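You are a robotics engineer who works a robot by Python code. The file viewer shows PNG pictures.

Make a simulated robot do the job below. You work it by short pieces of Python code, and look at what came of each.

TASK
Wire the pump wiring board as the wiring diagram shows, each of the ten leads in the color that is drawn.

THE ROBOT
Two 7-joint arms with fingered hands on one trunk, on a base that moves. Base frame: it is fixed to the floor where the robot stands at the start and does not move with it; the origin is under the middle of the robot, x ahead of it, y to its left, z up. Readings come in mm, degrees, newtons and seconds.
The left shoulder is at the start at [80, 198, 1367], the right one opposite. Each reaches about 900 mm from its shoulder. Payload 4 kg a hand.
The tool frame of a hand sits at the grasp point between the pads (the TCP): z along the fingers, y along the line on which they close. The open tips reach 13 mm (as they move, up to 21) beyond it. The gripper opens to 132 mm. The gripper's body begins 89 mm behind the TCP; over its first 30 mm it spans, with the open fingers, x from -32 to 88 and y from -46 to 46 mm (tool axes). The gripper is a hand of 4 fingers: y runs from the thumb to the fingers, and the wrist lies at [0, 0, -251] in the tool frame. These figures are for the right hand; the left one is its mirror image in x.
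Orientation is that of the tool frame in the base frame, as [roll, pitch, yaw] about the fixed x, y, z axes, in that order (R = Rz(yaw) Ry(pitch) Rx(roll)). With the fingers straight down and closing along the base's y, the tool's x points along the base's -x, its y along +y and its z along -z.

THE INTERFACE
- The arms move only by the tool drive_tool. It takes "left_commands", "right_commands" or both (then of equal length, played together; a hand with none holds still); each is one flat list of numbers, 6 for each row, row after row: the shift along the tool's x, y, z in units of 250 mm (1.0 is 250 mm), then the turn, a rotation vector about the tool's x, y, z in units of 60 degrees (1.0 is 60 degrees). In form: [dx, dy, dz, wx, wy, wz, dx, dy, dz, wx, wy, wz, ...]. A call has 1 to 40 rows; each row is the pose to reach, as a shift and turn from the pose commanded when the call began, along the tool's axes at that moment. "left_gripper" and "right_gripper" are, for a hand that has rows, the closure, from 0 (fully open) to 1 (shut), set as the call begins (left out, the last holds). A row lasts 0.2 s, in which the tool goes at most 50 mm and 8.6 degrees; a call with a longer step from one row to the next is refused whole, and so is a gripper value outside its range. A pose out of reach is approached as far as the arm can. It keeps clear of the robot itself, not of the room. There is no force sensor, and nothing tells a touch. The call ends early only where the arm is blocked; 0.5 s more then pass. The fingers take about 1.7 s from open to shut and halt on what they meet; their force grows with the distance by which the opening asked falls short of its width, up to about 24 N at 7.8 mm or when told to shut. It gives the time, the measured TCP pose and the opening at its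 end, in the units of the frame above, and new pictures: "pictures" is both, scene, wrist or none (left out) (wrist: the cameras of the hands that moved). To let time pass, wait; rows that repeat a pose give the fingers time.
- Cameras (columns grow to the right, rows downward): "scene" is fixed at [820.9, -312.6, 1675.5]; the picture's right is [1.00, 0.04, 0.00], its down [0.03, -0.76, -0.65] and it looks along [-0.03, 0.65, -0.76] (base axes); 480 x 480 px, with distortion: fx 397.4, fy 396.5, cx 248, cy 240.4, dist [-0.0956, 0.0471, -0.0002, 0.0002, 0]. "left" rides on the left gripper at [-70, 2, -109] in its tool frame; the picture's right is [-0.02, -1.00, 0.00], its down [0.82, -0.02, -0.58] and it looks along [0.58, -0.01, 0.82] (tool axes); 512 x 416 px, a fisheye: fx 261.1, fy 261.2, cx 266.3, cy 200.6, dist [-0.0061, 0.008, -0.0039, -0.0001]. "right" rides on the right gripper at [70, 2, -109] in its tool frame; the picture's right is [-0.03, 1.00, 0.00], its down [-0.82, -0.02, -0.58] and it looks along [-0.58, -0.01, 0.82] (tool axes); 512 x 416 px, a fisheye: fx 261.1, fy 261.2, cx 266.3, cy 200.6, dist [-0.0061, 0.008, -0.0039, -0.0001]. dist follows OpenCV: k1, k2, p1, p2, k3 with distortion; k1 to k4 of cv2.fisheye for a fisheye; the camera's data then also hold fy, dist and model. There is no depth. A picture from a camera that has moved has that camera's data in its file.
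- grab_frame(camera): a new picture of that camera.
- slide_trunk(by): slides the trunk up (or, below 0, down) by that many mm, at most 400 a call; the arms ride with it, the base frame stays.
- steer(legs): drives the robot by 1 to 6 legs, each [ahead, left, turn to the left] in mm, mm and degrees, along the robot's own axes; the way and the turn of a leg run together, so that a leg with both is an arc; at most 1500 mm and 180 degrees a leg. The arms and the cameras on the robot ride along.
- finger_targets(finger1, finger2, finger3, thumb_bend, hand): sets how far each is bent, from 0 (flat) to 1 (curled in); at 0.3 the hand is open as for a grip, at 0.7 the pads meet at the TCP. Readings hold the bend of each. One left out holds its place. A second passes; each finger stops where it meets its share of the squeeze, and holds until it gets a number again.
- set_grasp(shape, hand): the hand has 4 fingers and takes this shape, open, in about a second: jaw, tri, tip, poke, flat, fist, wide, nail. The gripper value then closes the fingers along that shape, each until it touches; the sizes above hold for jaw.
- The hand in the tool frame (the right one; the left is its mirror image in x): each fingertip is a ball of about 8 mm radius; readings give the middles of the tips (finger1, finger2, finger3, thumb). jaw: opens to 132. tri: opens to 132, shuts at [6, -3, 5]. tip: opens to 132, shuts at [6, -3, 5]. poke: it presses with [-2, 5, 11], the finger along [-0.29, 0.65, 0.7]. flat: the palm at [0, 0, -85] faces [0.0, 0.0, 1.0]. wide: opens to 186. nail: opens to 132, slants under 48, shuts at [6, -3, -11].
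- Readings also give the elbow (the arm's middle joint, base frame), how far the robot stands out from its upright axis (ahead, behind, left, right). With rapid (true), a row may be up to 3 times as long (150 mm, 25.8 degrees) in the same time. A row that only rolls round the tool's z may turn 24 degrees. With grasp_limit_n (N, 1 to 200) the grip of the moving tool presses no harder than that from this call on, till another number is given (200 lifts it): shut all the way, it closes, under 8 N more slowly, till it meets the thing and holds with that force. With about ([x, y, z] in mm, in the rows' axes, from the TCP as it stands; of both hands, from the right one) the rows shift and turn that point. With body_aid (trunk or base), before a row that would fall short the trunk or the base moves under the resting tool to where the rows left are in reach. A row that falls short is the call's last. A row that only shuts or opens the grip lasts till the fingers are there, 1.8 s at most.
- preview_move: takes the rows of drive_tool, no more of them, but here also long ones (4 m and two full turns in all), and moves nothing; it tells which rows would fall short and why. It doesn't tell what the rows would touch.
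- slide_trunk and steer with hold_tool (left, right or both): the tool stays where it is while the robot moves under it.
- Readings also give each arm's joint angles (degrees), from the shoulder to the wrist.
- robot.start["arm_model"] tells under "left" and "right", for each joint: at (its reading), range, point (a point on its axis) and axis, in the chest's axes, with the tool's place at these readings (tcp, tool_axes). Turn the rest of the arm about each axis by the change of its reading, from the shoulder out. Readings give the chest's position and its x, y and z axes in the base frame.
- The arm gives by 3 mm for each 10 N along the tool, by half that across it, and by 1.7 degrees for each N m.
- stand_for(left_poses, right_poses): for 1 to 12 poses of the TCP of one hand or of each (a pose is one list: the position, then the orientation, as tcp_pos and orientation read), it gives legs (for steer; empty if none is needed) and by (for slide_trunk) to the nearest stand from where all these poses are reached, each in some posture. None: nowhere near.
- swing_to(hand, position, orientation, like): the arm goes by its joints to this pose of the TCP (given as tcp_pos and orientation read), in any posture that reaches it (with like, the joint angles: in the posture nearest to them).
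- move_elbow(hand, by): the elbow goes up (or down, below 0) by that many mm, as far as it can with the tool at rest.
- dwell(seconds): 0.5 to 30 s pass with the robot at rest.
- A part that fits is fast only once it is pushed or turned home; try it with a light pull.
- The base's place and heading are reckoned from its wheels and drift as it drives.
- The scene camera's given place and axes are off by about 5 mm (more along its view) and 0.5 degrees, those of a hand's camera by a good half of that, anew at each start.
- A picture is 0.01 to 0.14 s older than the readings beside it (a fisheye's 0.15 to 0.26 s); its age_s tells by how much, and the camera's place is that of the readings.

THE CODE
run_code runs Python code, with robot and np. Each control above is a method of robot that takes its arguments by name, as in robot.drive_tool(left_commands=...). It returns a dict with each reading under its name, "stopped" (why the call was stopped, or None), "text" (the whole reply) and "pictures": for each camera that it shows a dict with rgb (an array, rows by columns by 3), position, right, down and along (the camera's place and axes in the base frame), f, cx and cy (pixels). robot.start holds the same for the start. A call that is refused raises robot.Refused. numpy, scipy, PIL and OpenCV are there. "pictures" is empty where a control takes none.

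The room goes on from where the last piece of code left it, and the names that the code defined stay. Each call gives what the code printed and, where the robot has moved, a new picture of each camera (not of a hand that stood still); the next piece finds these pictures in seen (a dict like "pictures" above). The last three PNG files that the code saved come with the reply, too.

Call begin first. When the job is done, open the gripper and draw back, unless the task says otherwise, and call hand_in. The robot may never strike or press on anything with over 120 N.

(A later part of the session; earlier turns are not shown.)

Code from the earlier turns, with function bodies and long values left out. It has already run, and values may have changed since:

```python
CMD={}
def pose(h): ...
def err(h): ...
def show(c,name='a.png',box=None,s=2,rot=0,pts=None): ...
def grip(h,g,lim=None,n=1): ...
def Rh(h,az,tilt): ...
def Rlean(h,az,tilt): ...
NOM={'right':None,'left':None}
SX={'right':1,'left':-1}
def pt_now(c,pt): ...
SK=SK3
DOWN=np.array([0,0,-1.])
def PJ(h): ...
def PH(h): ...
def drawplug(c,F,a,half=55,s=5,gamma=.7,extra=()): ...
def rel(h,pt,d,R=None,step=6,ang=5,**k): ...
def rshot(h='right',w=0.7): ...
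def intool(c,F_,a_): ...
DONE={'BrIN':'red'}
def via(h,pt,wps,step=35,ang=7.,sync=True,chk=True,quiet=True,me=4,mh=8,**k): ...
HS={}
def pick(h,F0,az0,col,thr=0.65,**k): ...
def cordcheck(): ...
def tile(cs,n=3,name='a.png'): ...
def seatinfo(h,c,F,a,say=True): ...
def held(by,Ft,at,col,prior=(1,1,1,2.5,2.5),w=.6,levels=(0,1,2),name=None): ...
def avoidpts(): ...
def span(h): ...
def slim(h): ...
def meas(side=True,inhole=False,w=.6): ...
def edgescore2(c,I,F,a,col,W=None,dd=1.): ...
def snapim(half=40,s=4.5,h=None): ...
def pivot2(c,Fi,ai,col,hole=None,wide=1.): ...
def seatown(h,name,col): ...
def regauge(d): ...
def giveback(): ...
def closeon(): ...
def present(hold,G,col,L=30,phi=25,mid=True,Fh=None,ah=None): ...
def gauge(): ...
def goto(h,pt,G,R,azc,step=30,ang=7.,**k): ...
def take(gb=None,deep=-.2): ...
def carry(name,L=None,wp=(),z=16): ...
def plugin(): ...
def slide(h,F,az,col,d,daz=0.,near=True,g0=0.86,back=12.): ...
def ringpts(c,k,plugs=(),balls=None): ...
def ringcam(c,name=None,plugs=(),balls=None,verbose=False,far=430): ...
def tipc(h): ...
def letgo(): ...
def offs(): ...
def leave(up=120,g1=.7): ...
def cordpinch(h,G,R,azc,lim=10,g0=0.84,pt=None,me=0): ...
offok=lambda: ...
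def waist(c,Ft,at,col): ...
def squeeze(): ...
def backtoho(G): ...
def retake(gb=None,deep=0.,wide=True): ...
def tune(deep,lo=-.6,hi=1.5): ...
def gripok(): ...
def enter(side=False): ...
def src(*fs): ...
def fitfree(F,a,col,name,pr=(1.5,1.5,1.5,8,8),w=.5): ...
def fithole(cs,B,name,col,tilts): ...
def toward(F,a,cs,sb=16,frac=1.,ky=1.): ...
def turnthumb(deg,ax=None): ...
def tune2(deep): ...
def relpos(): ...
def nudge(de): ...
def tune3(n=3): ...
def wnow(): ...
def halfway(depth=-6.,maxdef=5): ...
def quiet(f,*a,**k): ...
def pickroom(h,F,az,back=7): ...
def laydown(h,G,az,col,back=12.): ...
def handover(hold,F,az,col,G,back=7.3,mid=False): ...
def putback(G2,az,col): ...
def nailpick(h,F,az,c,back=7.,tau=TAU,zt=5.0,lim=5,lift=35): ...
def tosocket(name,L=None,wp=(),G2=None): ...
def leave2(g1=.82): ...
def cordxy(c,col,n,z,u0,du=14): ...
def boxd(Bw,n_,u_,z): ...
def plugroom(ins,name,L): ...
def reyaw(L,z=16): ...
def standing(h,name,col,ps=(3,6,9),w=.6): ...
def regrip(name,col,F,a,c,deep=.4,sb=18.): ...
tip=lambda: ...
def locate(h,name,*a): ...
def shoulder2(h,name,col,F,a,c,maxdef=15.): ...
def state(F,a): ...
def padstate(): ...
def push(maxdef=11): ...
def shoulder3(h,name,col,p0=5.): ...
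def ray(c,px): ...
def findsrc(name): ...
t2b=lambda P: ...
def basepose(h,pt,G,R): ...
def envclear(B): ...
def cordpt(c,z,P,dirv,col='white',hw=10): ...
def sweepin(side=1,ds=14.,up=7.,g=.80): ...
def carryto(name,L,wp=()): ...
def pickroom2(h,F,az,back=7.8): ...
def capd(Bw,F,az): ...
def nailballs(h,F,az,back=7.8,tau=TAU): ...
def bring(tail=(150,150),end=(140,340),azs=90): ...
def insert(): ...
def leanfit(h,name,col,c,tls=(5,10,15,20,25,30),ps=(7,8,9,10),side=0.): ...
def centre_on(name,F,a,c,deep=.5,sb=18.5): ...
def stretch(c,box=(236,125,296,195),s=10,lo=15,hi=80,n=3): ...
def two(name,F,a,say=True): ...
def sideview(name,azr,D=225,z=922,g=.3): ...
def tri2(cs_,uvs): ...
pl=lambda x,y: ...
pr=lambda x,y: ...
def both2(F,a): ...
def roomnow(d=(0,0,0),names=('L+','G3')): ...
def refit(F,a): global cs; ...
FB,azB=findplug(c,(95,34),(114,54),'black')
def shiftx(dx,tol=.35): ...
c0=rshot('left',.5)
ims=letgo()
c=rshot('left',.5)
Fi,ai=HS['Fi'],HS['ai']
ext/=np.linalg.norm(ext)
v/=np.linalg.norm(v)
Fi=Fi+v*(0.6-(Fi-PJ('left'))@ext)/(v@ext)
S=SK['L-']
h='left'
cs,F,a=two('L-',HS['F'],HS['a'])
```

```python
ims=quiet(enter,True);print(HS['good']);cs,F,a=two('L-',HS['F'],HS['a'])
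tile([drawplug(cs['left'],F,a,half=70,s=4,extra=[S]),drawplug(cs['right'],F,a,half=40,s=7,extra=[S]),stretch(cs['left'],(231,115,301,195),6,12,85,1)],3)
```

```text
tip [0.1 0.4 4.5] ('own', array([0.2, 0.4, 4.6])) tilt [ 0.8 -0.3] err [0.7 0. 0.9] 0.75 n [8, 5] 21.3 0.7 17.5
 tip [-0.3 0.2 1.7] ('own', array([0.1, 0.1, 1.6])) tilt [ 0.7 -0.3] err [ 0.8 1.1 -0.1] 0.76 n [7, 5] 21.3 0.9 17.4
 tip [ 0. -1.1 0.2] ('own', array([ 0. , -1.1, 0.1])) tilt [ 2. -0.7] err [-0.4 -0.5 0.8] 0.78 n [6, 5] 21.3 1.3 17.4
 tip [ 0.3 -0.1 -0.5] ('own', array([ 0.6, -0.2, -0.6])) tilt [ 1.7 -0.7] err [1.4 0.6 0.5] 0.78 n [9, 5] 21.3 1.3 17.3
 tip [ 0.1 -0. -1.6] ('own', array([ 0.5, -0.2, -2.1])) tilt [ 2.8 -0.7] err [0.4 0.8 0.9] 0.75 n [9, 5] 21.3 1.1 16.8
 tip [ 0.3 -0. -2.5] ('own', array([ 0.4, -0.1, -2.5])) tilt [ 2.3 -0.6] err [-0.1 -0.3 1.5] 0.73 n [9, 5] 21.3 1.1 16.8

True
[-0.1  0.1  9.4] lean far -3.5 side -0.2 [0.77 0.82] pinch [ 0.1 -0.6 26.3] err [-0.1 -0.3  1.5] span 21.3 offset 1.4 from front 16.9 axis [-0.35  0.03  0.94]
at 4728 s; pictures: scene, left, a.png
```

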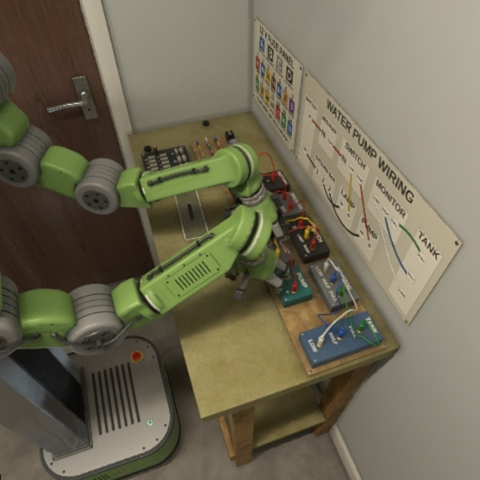

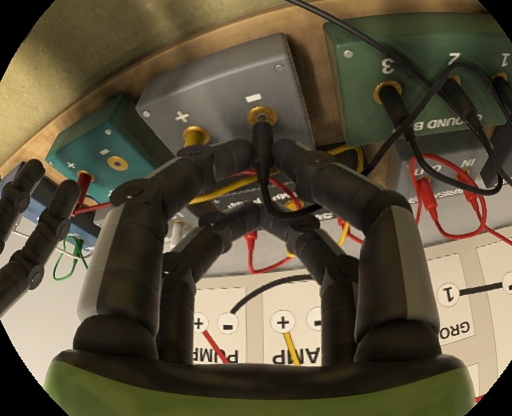

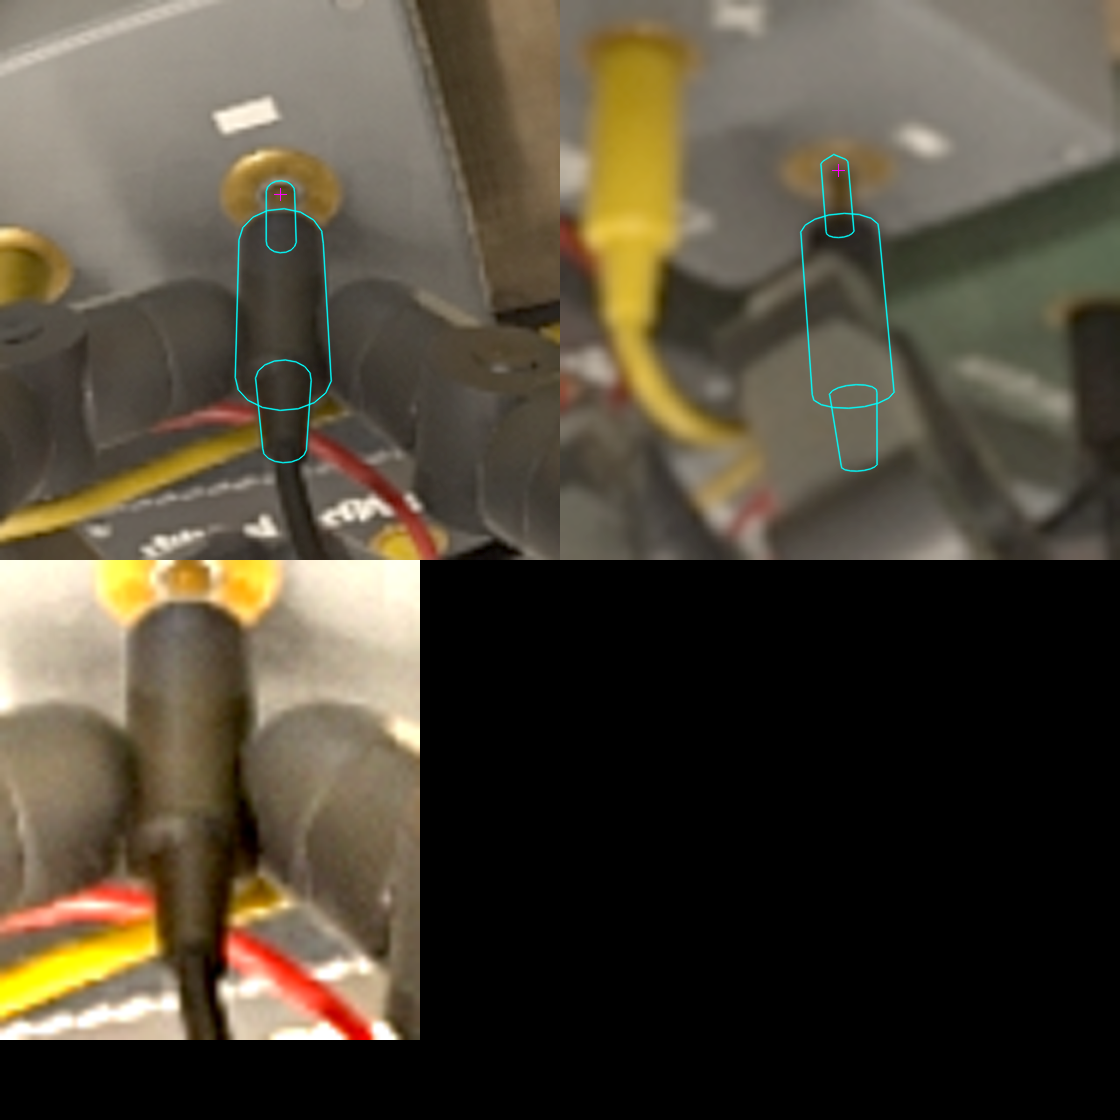

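```python
for it in range(5):
    Q=F-a*17;e=np.r_[(S-Q)[:2]*.5,-1.8];rel(h,PJ(h),e,step=1.,tol=20)
    cs,F,a=two('L-',F+[0,0,-1.2],a)
    if span(h)<18.5 or (F-S)[2]<6. or err(h)[0][2]>3.5: break
tile([drawplug(cs['left'],F,a,half=70,s=4,extra=[S]),drawplug(cs['right'],F,a,half=40,s=7,extra=[S]),stretch(cs['left'],(231,115,301,195),6,12,85,1)],3)
```

```text
[-0.2  0.1  9.2] lean far -2.8 side -0.2 [0.79 0.79] pinch [ 0.1 -0.6 26. ] err [-0.6 -0.1  2.9] span 21.3 offset 1.3 from front 16.7 axis [-0.36  0.03  0.93]
[ 0.2 -0.1  7.3] lean far -3.0 side -0.1 [0.82 0.81] pinch [ 1.2 -1.  23.7] err [1.3 0.8 1.3] span 21.3 offset 2.1 from front 16.3 axis [-0.36  0.03  0.93]
[ 0.6 -0.3  7. ] lean far -3.1 side -0.1 [0.78 0.81] pinch [ 2.2 -1.4 22.9] err [ 1.6 -0.1  3.1] span 21.3 offset 2.8 from front 15.7 axis [-0.35  0.03  0.93]
[ 0.6 -0.3  6.2] lean far -2.0 side -1.5 [0.8  0.91] pinch [ 1.6 -1.8 22. ] err [ 0.9 -0.8  5.4] span 21.4 offset 2.0 from front 15.9 axis [-0.37  0.01  0.93]
at 4735 s; pictures: scene, left, a.png
```

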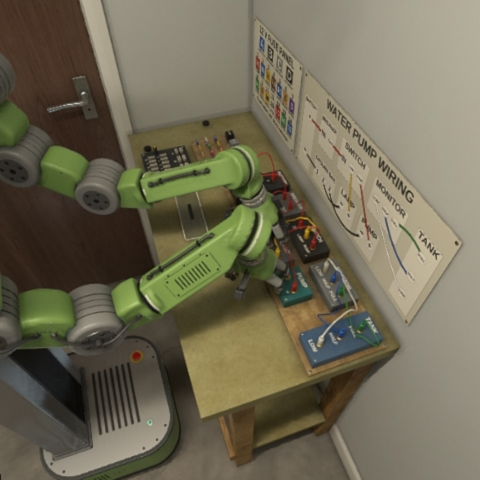

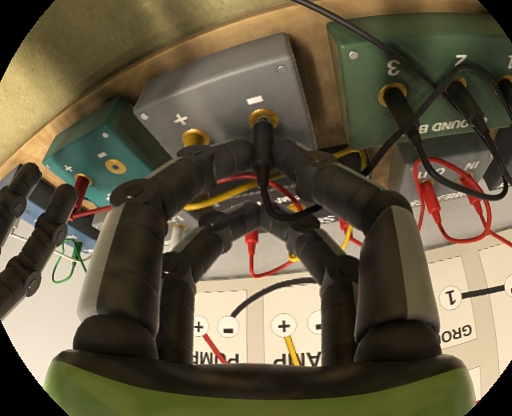

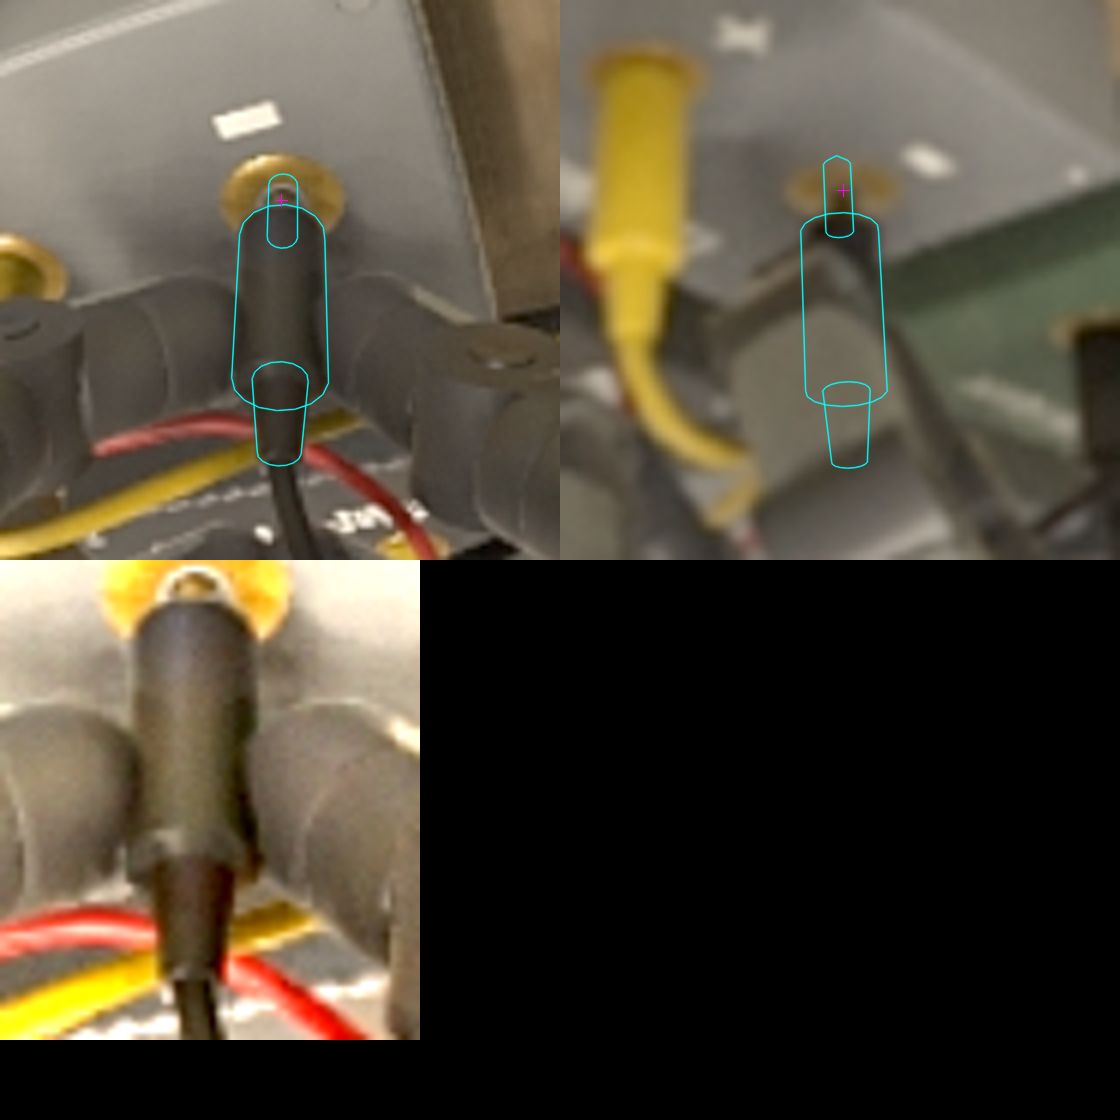

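```python
rel(h,PJ(h),[0,0,4.2],step=1.5,tol=20);grip(h,.875,lim=200);cs,F,a=two('L-',F,DOWN)
c=centre_on('L-',F,a,cs['left'],deep=.3,sb=18.5);cs,F,a=two('L-',F,a)
grip(h,1.0,lim=6);grip(h,1.0);grip(h,1.0,lim=12,n=2);cs,F,a=two('L-',F,a)
tile([drawplug(cs['left'],F,a,half=70,s=4,extra=[S]),drawplug(cs['right'],F,a,half=40,s=7,extra=[S]),stretch(cs['left'],(231,115,301,195),6,12,85,1)],3)
```

```text
[ 0.7 -0.   5.7] lean far -1.9 side 1.1 [0.85 0.77] pinch [ 0.8 -1.4 23. ] err [-0.2 -0.4  0.6] span 32.3 offset 1.1 from front 17.2 axis [-0.37  0.05  0.93]
left over [-0.3 -0.   0.7]
[0.9 0.1 5.8] lean far -3.1 side 1.9 [0.91 0.83] pinch [ 0.8  0.4 23.6] err [-0.3  0.3  0.3] span 32.3 offset 0.7 from front 17.8 axis [-0.35  0.07  0.93]
[ 0.3 -0.3  6.4] lean far -2.6 side -1.7 [0.84 0.9 ] pinch [ 1.1  0.7 23.4] err [ 0.1  0.4 -0. ] span 20.9 offset 1.2 from front 16.9 axis [-0.36  0.    0.93]
at 4750 s; pictures: scene, a.png
```

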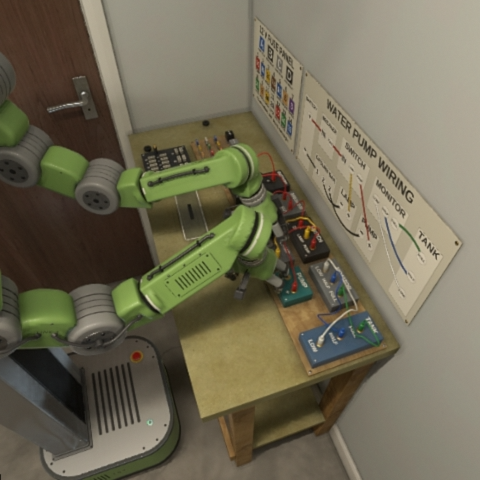

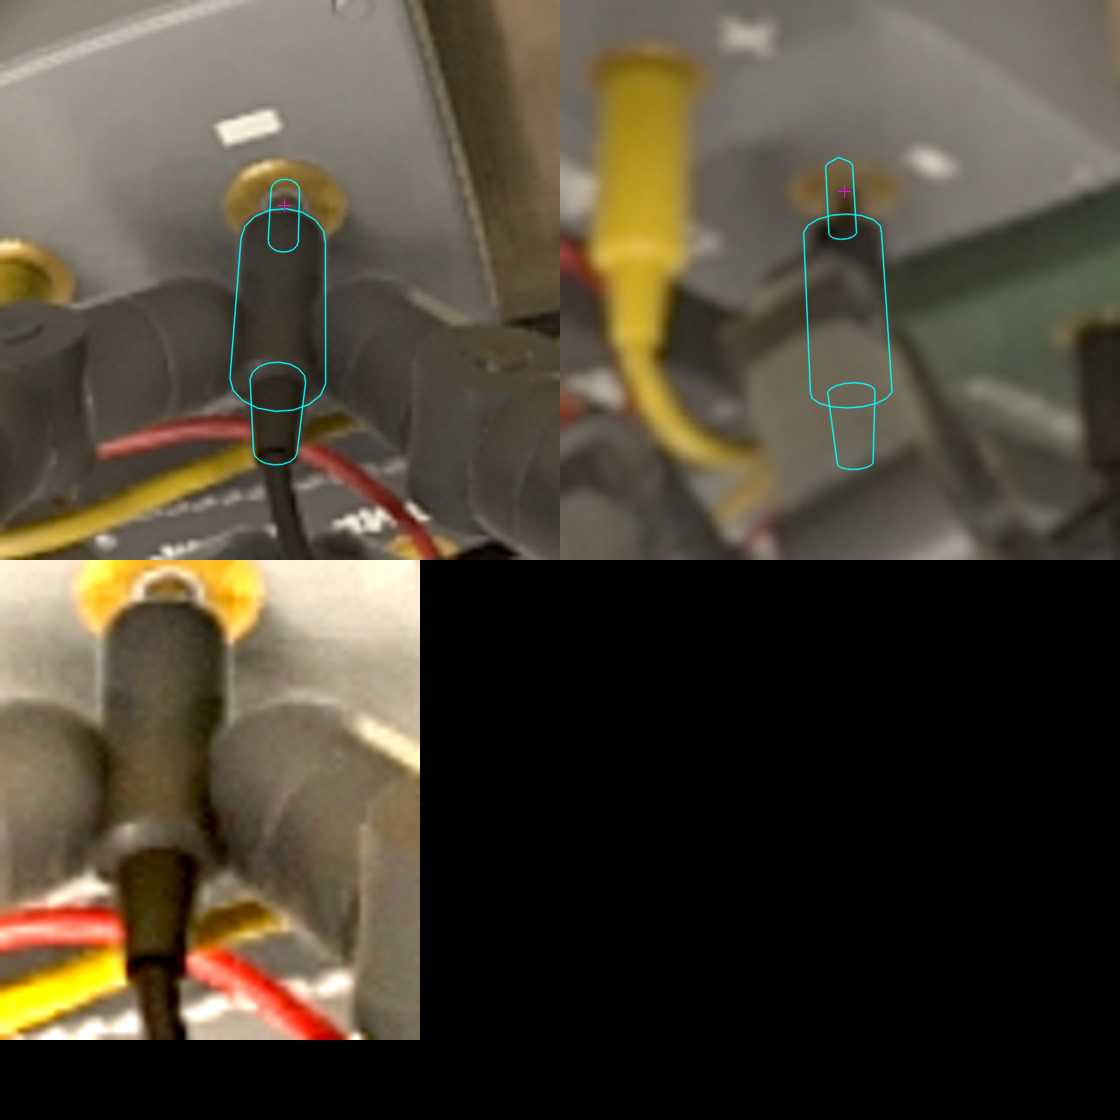

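```python
grip(h,1.0,lim=24,n=2);meas(False,True,.5);ims=push();tile(ims,4);print(HS['proud'])
```

```text
tip [ 0.3  0.1 -5.5]  tilt [1.1 1.1] err [ 0.1 -1.4  0.7] fit 0.73 n [8] span 20.2 offset 1.3 from front 16.7 axis [-0.39  0.01  0.92]
 tip [ 0.1  0.  -5.5]  tilt [0.2 0. ] err [ 0.2 -0.3  3.1] fit 0.75 n [8] span 20.7 offset 1.2 from front 16.3 axis [-0.4   0.03  0.91]
 tip [ 0.2 -0.1 -5.7]  tilt [ 0.8 -0.8] err [0.8 0.  5. ] fit 0.74 n [8] span 20.7 offset 1.2 from front 16.0 axis [-0.39  0.04  0.92]
wiggle tip [ 0.1 -0.  -6.7]  tilt [ 0.2 -0.8] err [0.4 1.  4.4] fit 0.74 n [8] span 20.7 offset 1.1 from front 16.0 axis [-0.4   0.04  0.92]
 tip [-0.  -0.1 -7.2]  tilt [-0.8 -0.2] err [1.  0.4 6.8] fit 0.73 n [8] span 20.7 offset 1.2 from front 15.8 axis [-0.42  0.04  0.91]
 tip [-0.1 -0.  -7.8]  tilt [-2.1  0. ] err [3.4 1.2 9.8] fit 0.72 n [8] span 20.7 offset 1.3 from front 15.6 axis [-0.44  0.04  0.9 ]
 tip [ -0.3   0.1 -11.9]  tilt [-1.  -0.1] err [1.3 0.9 7.9] fit 0.74 n [8] span 20.7 offset 1.1 from front 15.8 axis [-0.42  0.04  0.91]
 tip [ -0.3   0.1 -12.2]  tilt [-1.5  0.1] err [1.8 0.7 9.2] fit 0.71 n [8] span 19.5 offset 1.2 from front 16.0 axis [-0.43  0.04  0.9 ]
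L- proud 0.1 tilt [-0.6 -1.6] [1.] 7
0.09960980969344746
at 4765 s; pictures: scene, left, a.png
```

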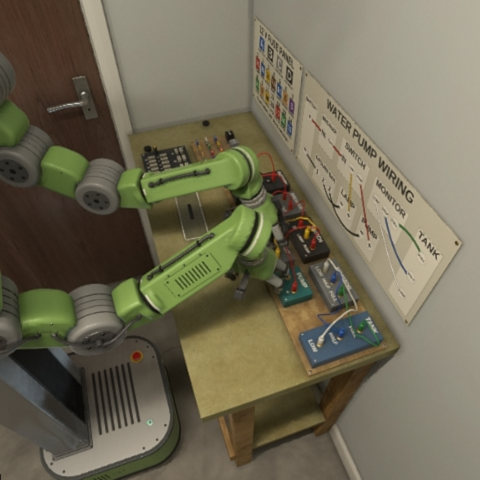

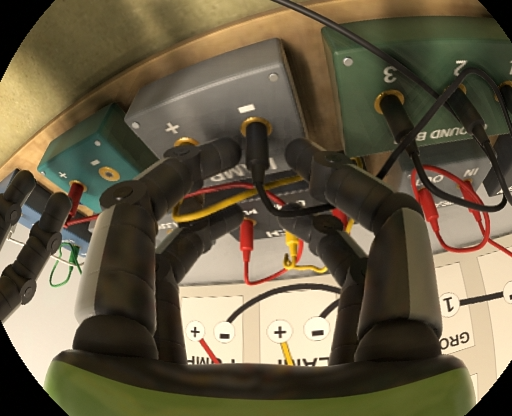

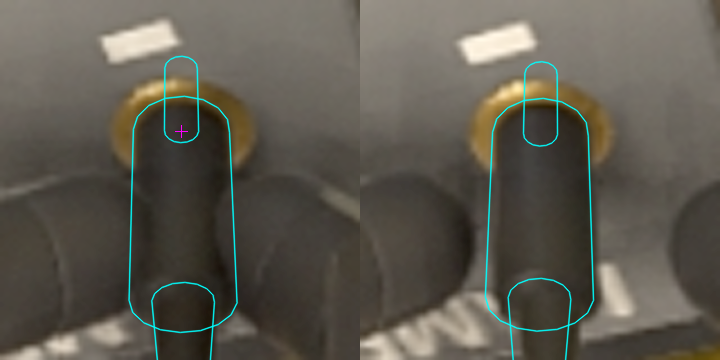

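```python
z=CMD[h][1][:,2];grip(h,.83,lim=200);rel(h,PJ(h),-z*25,step=6);c1=rshot(h,.5);rel(h,PJ(h),-z*25,step=6);c2=rshot(h,.5);rel(h,PJ(h),-z*30,step=8);grip(h,.6,lim=200);c3=rshot(h,.5)
tile([np.array(show(k,None,(0,0,512,416),1.1)) for k in(c1,c2,c3)],3);print(len(DONE))
```

```text
19
at 4773 s; pictures: scene, left, a.png
```

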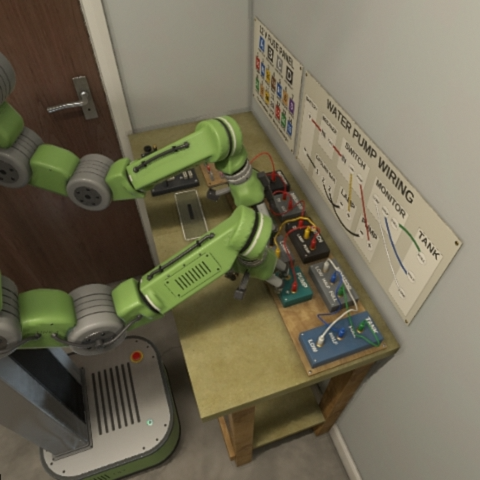

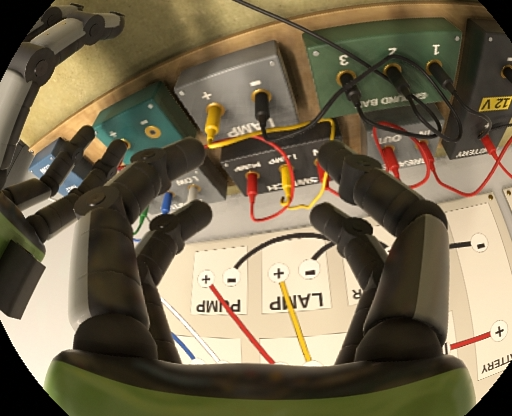

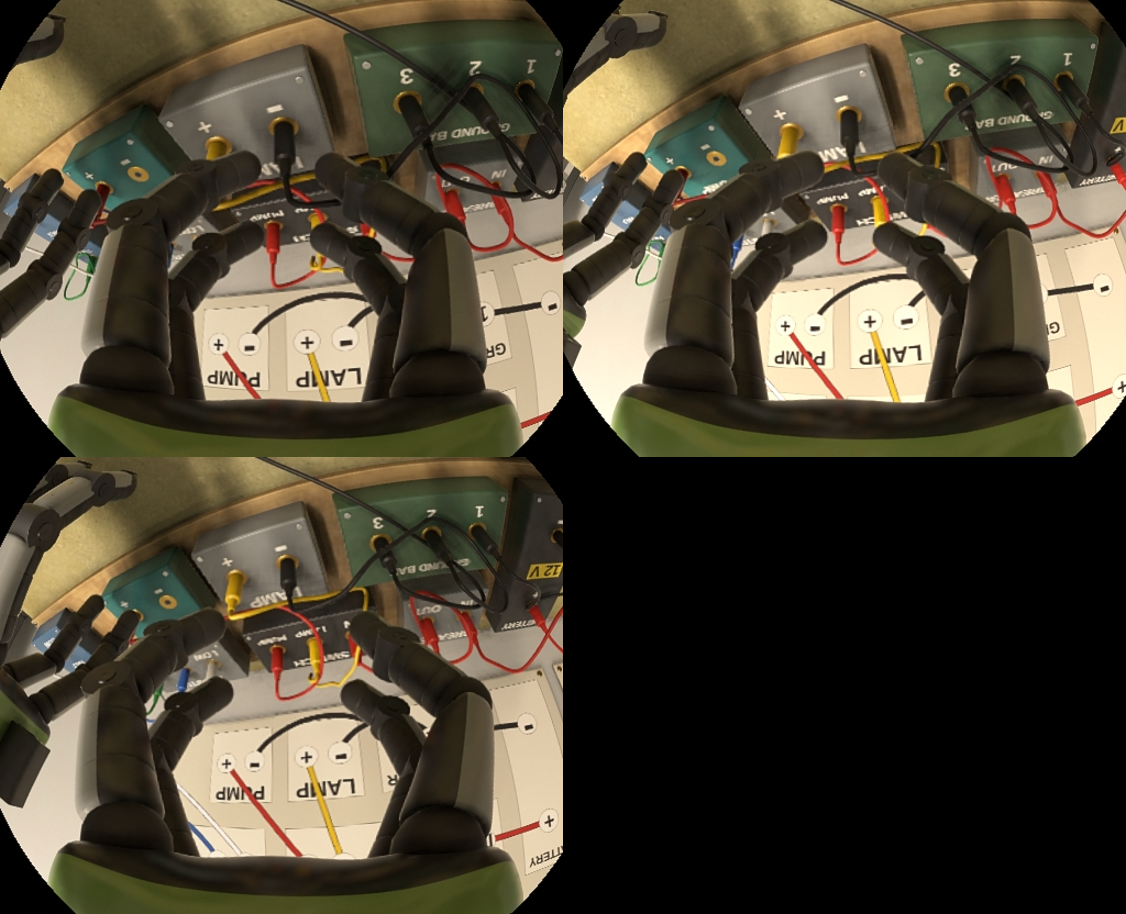

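```python
print(pickroom2('right',FB,azB))
rel('left',PJ('left'),[-20,30,40],step=15)
goto('left',PJ('left'),np.array([200,560,1010.]),Rh('left',110,-25),110)
rel('right',np.zeros(3),[-10,-10,60],step=15)
ims=pick('right',FB,azB%360,'black',thr=.6,back=7.8);c=rshot('left',.5);tile(ims+[np.array(show(c,None,(0,0,512,416),1.4))],3)
```

```text
[14.6, 11.2]
plug [176.66 304.15 857.35] 233.2 0.75
down [ 0.02 -0.03 -0.55] span 22.3 -> 19.9
at 4797 s; pictures: scene, right, left, a.png
```

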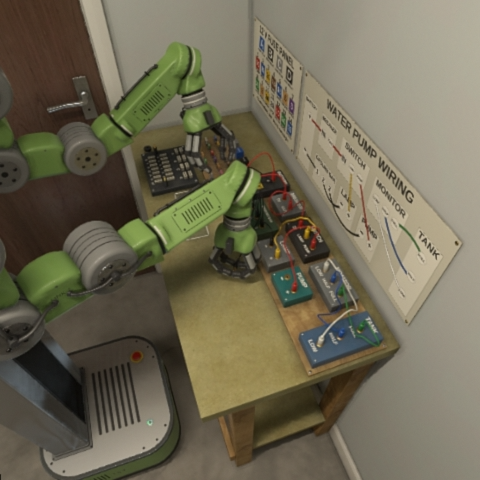

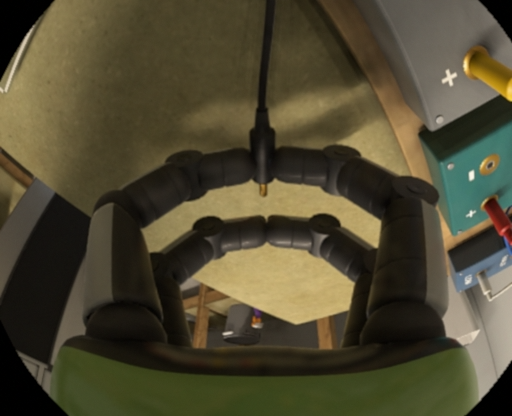

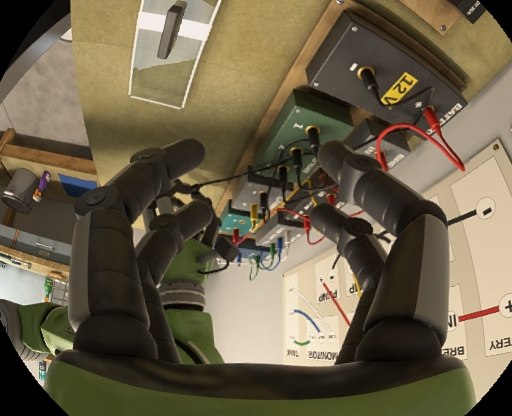

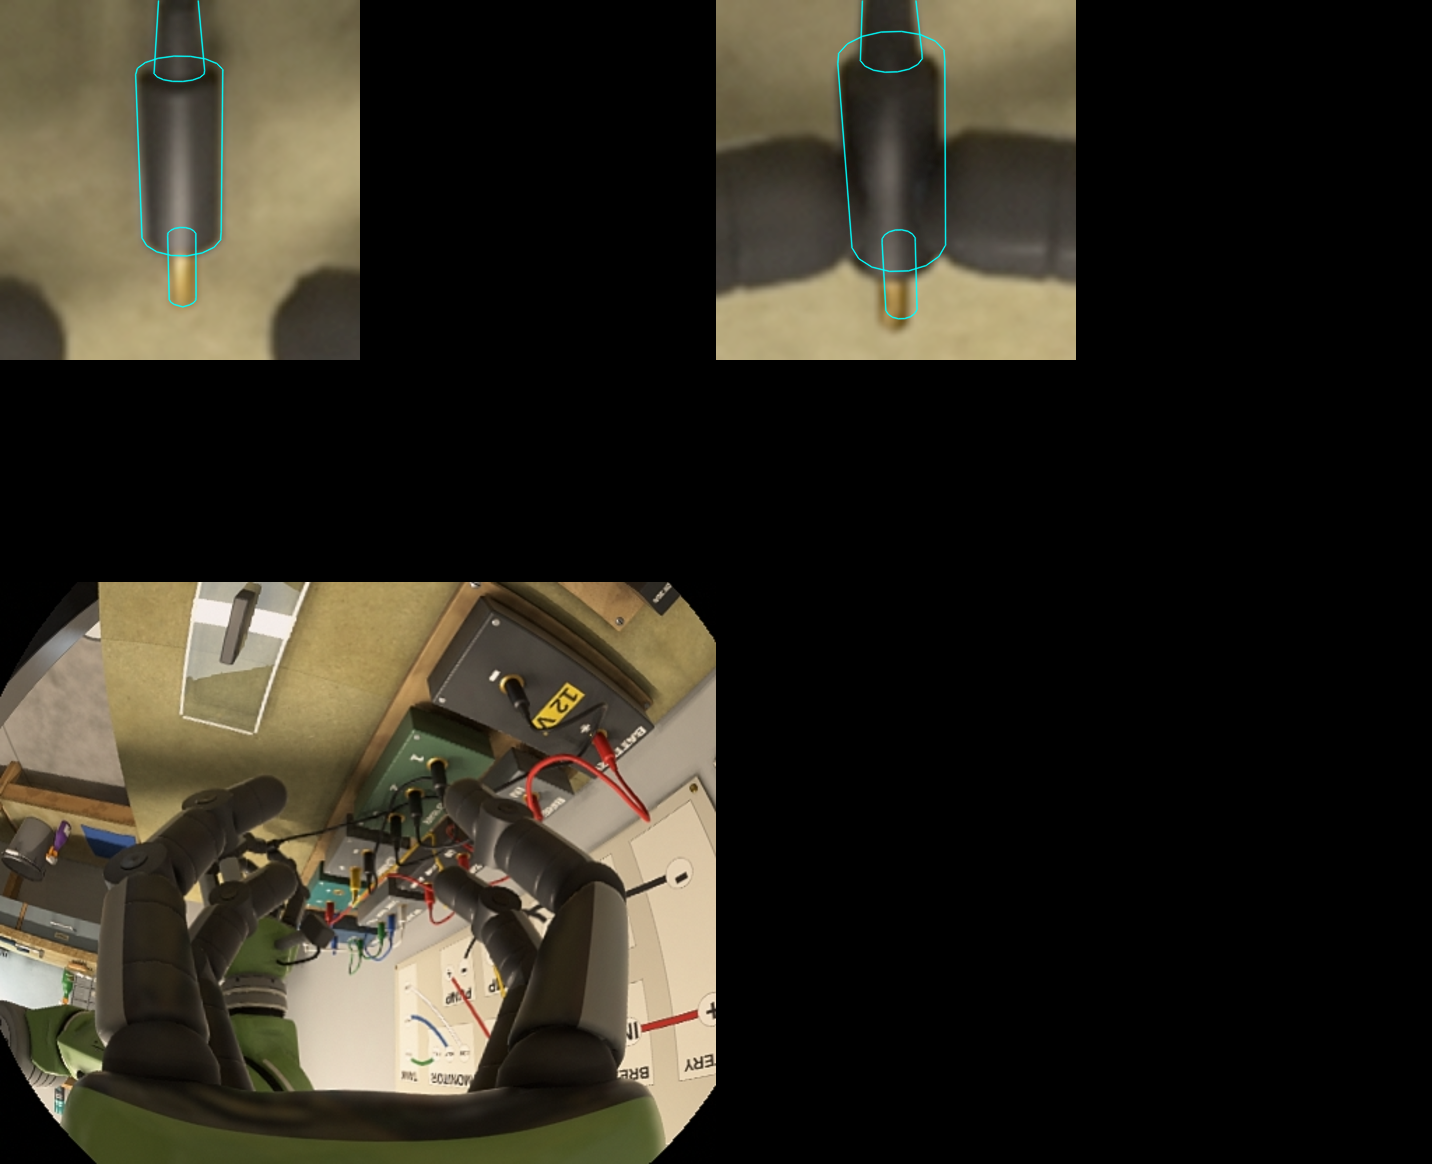

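```python
grip('left',.15,lim=200);goto('left',PJ('left'),np.array([215,490,985.]),Rh('left',140,-20),140)
hr='right';ims=[]
def peek(box=(140,30,400,290),s=2.2): return np.array(show(rshot('left',.5),None,box,s))
ims.append(peek())
via(hr,PH(hr),[(np.array([184,312,940.]),Rlean(hr,234,16)),(np.array([188,315,990.]),Rlean(hr,234,26))],step=10,me=0);ims.append(peek());print(span(hr))
via(hr,PH(hr),[(np.array([190,315,1030.]),Rlean(hr,234,34))],step=8,me=0);ims.append(peek());print(span(hr))
tile(ims,3)
```

```text
19.9
PREVIEW right 6 right hand would fall short: row 1, 2, 3, 4, 5, 6 (row 1: joint 4, 6 at its end (1 is at the shoulder); short by 9.0 mm and 2.0 degrees; the last pose is in reach with the trunk moved by 100.0 mm; with body_aid the robot looks for a place from which the rows are in reach)
Traceback (most recent call last):
  File "code466", line 6, in <module>
    via(hr,PH(hr),[(np.array([190,315,1030.]),Rlean(hr,234,34))],step=8,me=0);ims.append(peek());print(span(hr))
    ~~~^^^^^^^^^^^^^^^^^^^^^^^^^^^^^^^^^^^^^^^^^^^^^^^^^^^^^^^^^^^^^^^^^^^^^^
  File "code61", line 27, in via
    if chk and not check(h,ps): raise Short()
                                ^^^^^^^^^^^^^
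Short
at 4804 s; pictures: scene, right, left
```

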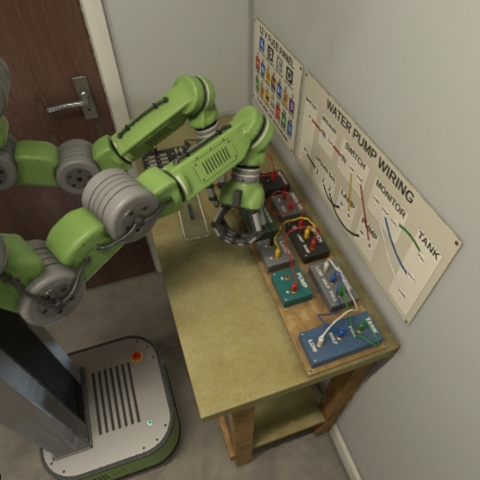

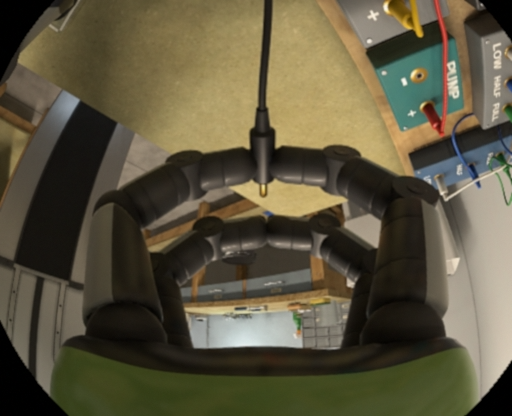

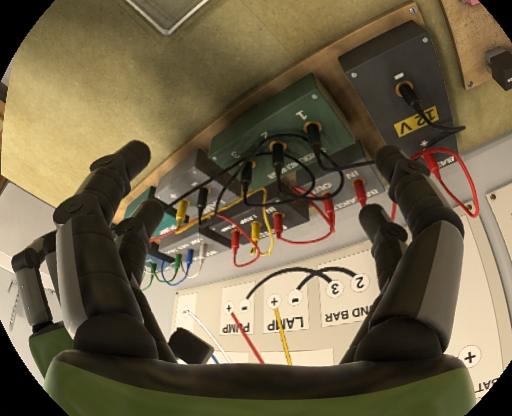

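```python
ims=[peek((170,90,370,270),3.5)];tile(ims);print(span(hr),pose(hr)[0]+pose(hr)[1]@PH(hr))
```

```text
19.9 [189.43 315.52 987.55]
at 4805 s; pictures: scene, a.png
```

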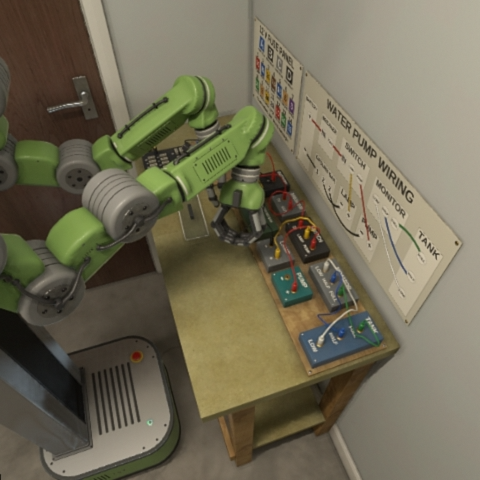

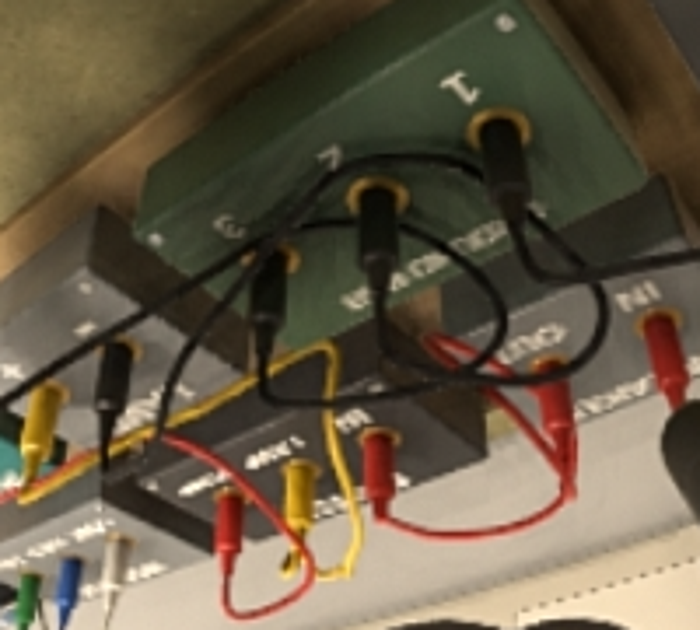

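```python
ims=[]
for G_,azp in(((190,285,990),240),((192,255,990),245)):
    via(hr,PH(hr),[(np.array(G_,float),Rlean(hr,azp,22))],step=7,me=0);ims.append(peek((170,90,370,270),3));print(span(hr))
c=rshot(hr,.5);tile(ims+[np.array(show(c,None,(166,0,366,220),2.4))],3)
```

```text
19.9
19.9
at 4809 s; pictures: scene, right, a.png
```

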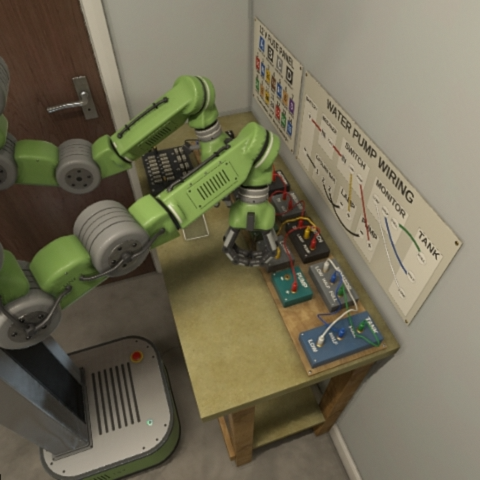

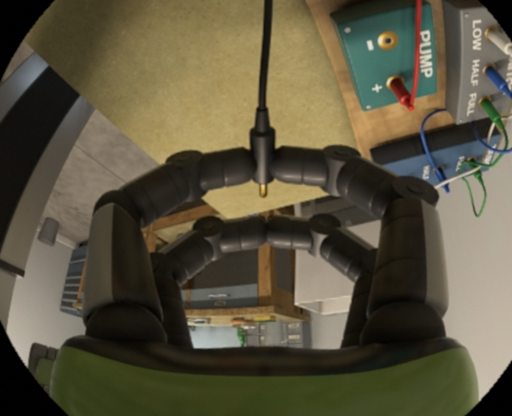

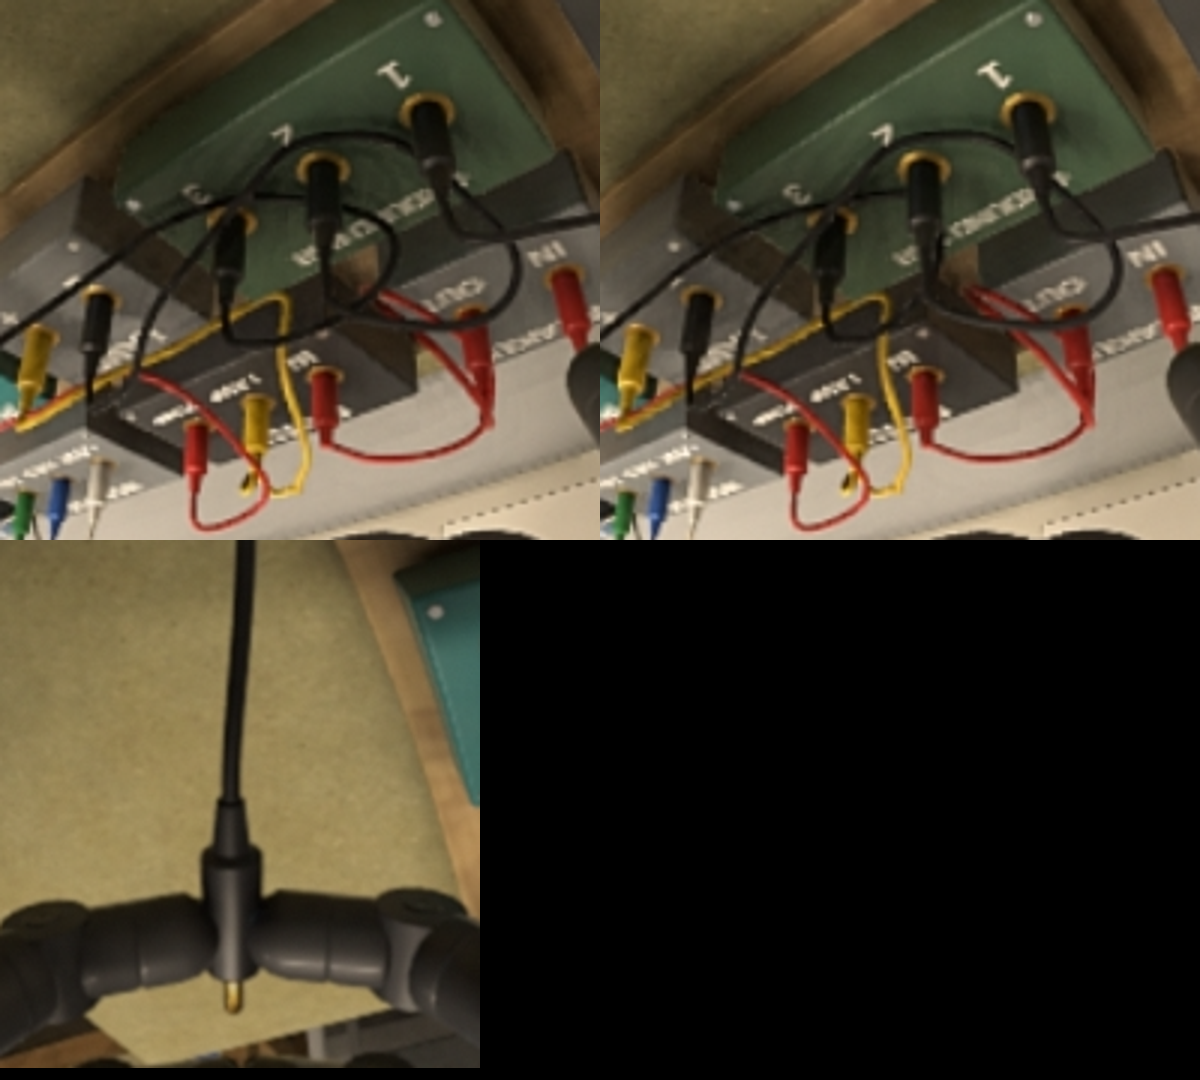

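```python
ims=[]
for G_,azp in(((194,228,990),247),((196,203,990),249)):
    via(hr,PH(hr),[(np.array(G_,float),Rlean(hr,azp,20))],step=6,me=0);ims.append(peek((170,90,370,270),3));print(span(hr))
c=rshot(hr,.5);tile(ims+[np.array(show(c,None,(166,0,366,220),2.4))],3)
```

```text
19.9
19.9
at 4813 s; pictures: scene, right, a.png
```

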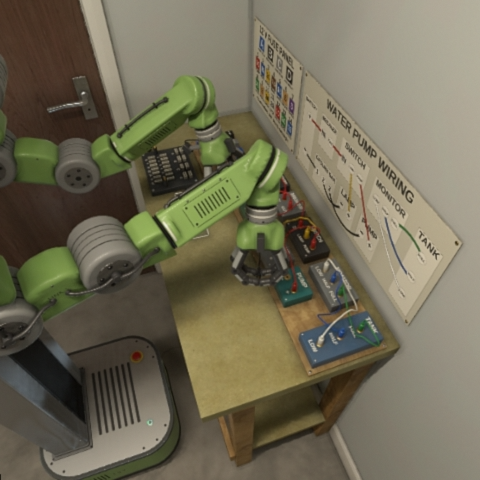

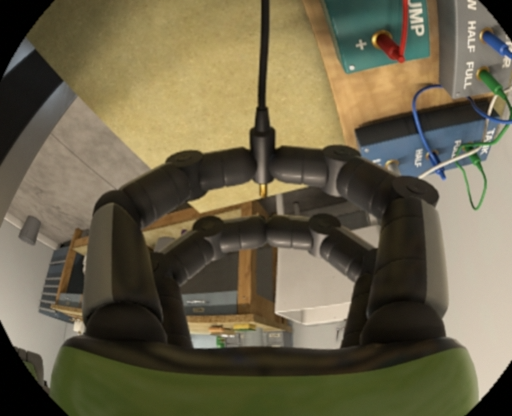

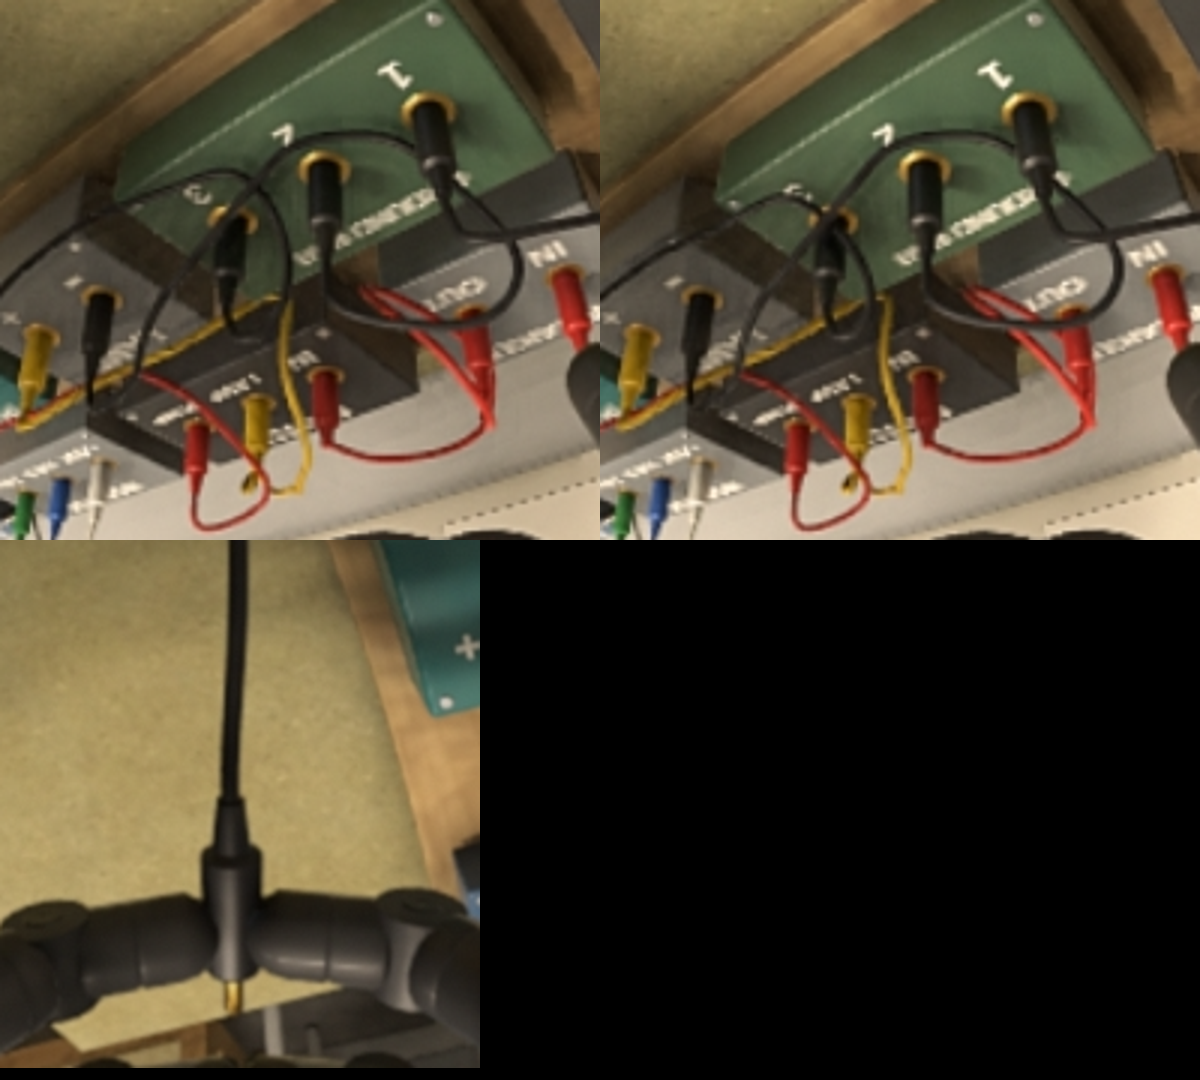

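```python
via(hr,PH(hr),[(np.array([185,270,980.]),Rlean(hr,243,12))],step=10,me=0)
rel('left',PJ('left'),[-20,10,50],step=15)
ims=present('right',[176,295,972],'black',mid=False);room=cordcheck();tile(ims if isinstance(ims,list) else [ims])
```

```text
held [0.95 0.95] [ 8.59 -0.55 -5.88] [-1.   -0.    0.09] from front 9.6 span 19.7 [8, 8]
cord [ 0.47  0.68 -0.56] in taker [ 0.02 -1.    0.09] q 0.59 room 5.5
at 4826 s; pictures: scene, right, left, a.png
```

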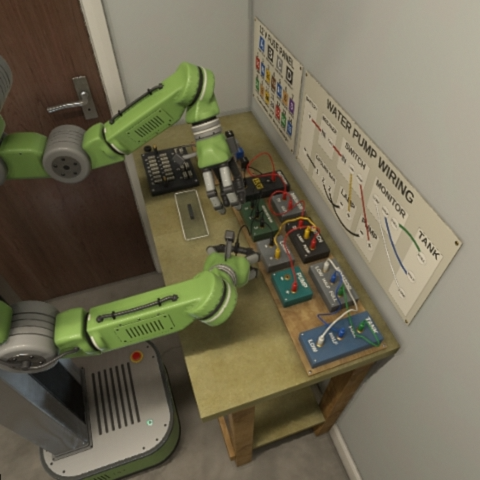

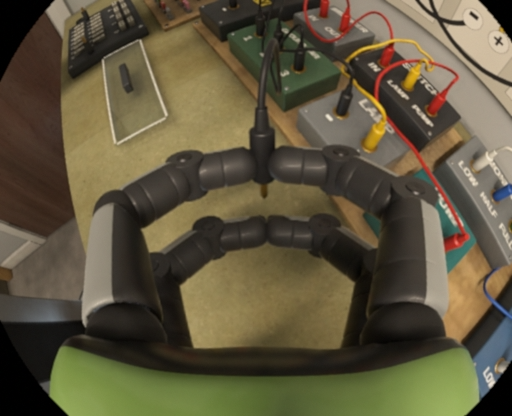

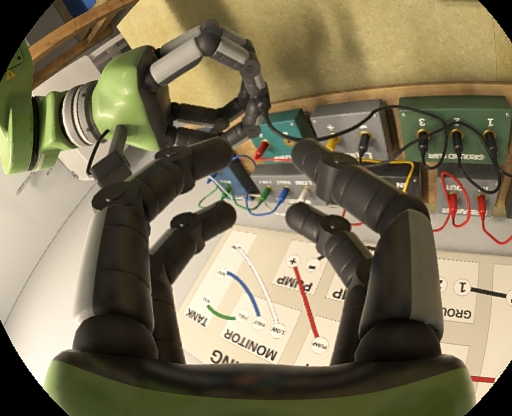

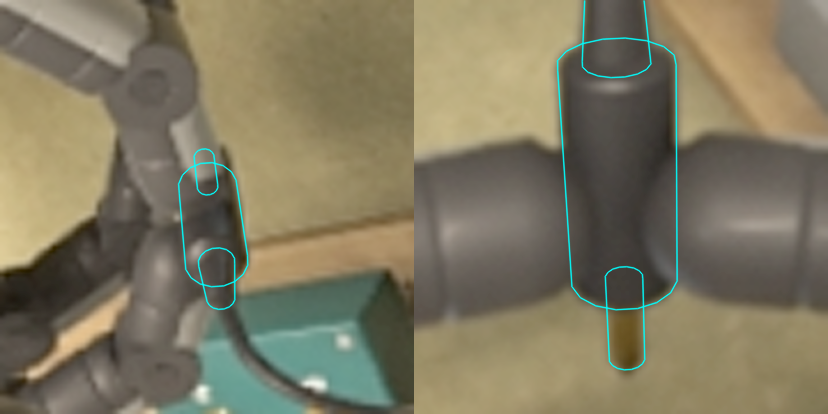

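```python
ims=sweepin(up=6,ds=13.);ims+=retake(deep=1.2)
Ft2,at2=intool(HS['cs']['left'],HS['Ff'],HS['af']);HS.update(Ft2=Ft2,at2=at2,ai=at2)
def light():
    grip('left',.9,lim=6);grip('left',1.0,lim=6);grip('left',1.0);grip('left',1.0,lim=12,n=3);c=rshot('left',.5);print(span('left'),span('right'));return stretch(c,(231,115,301,195),7,12,75,3)
tile(ims+[light()],4)
```

```text
near [0.91 1.01] [ 8.7 -0.5 -6.2]
  off -2.9 side -0.7 along -0.5 turn 1 [0.67 0.98] [3, 3] [ 8.5 -0.5 -5.7] [-1.   -0.    0.07]
  off 0.0 side -0.4 along 0.5 turn 1 [0.64 1.  ] [5, 3] [ 8.3 -0.6 -5.7] [-1.   -0.    0.07]
21.0 19.7
at 4842 s; pictures: scene, left, a.png
```

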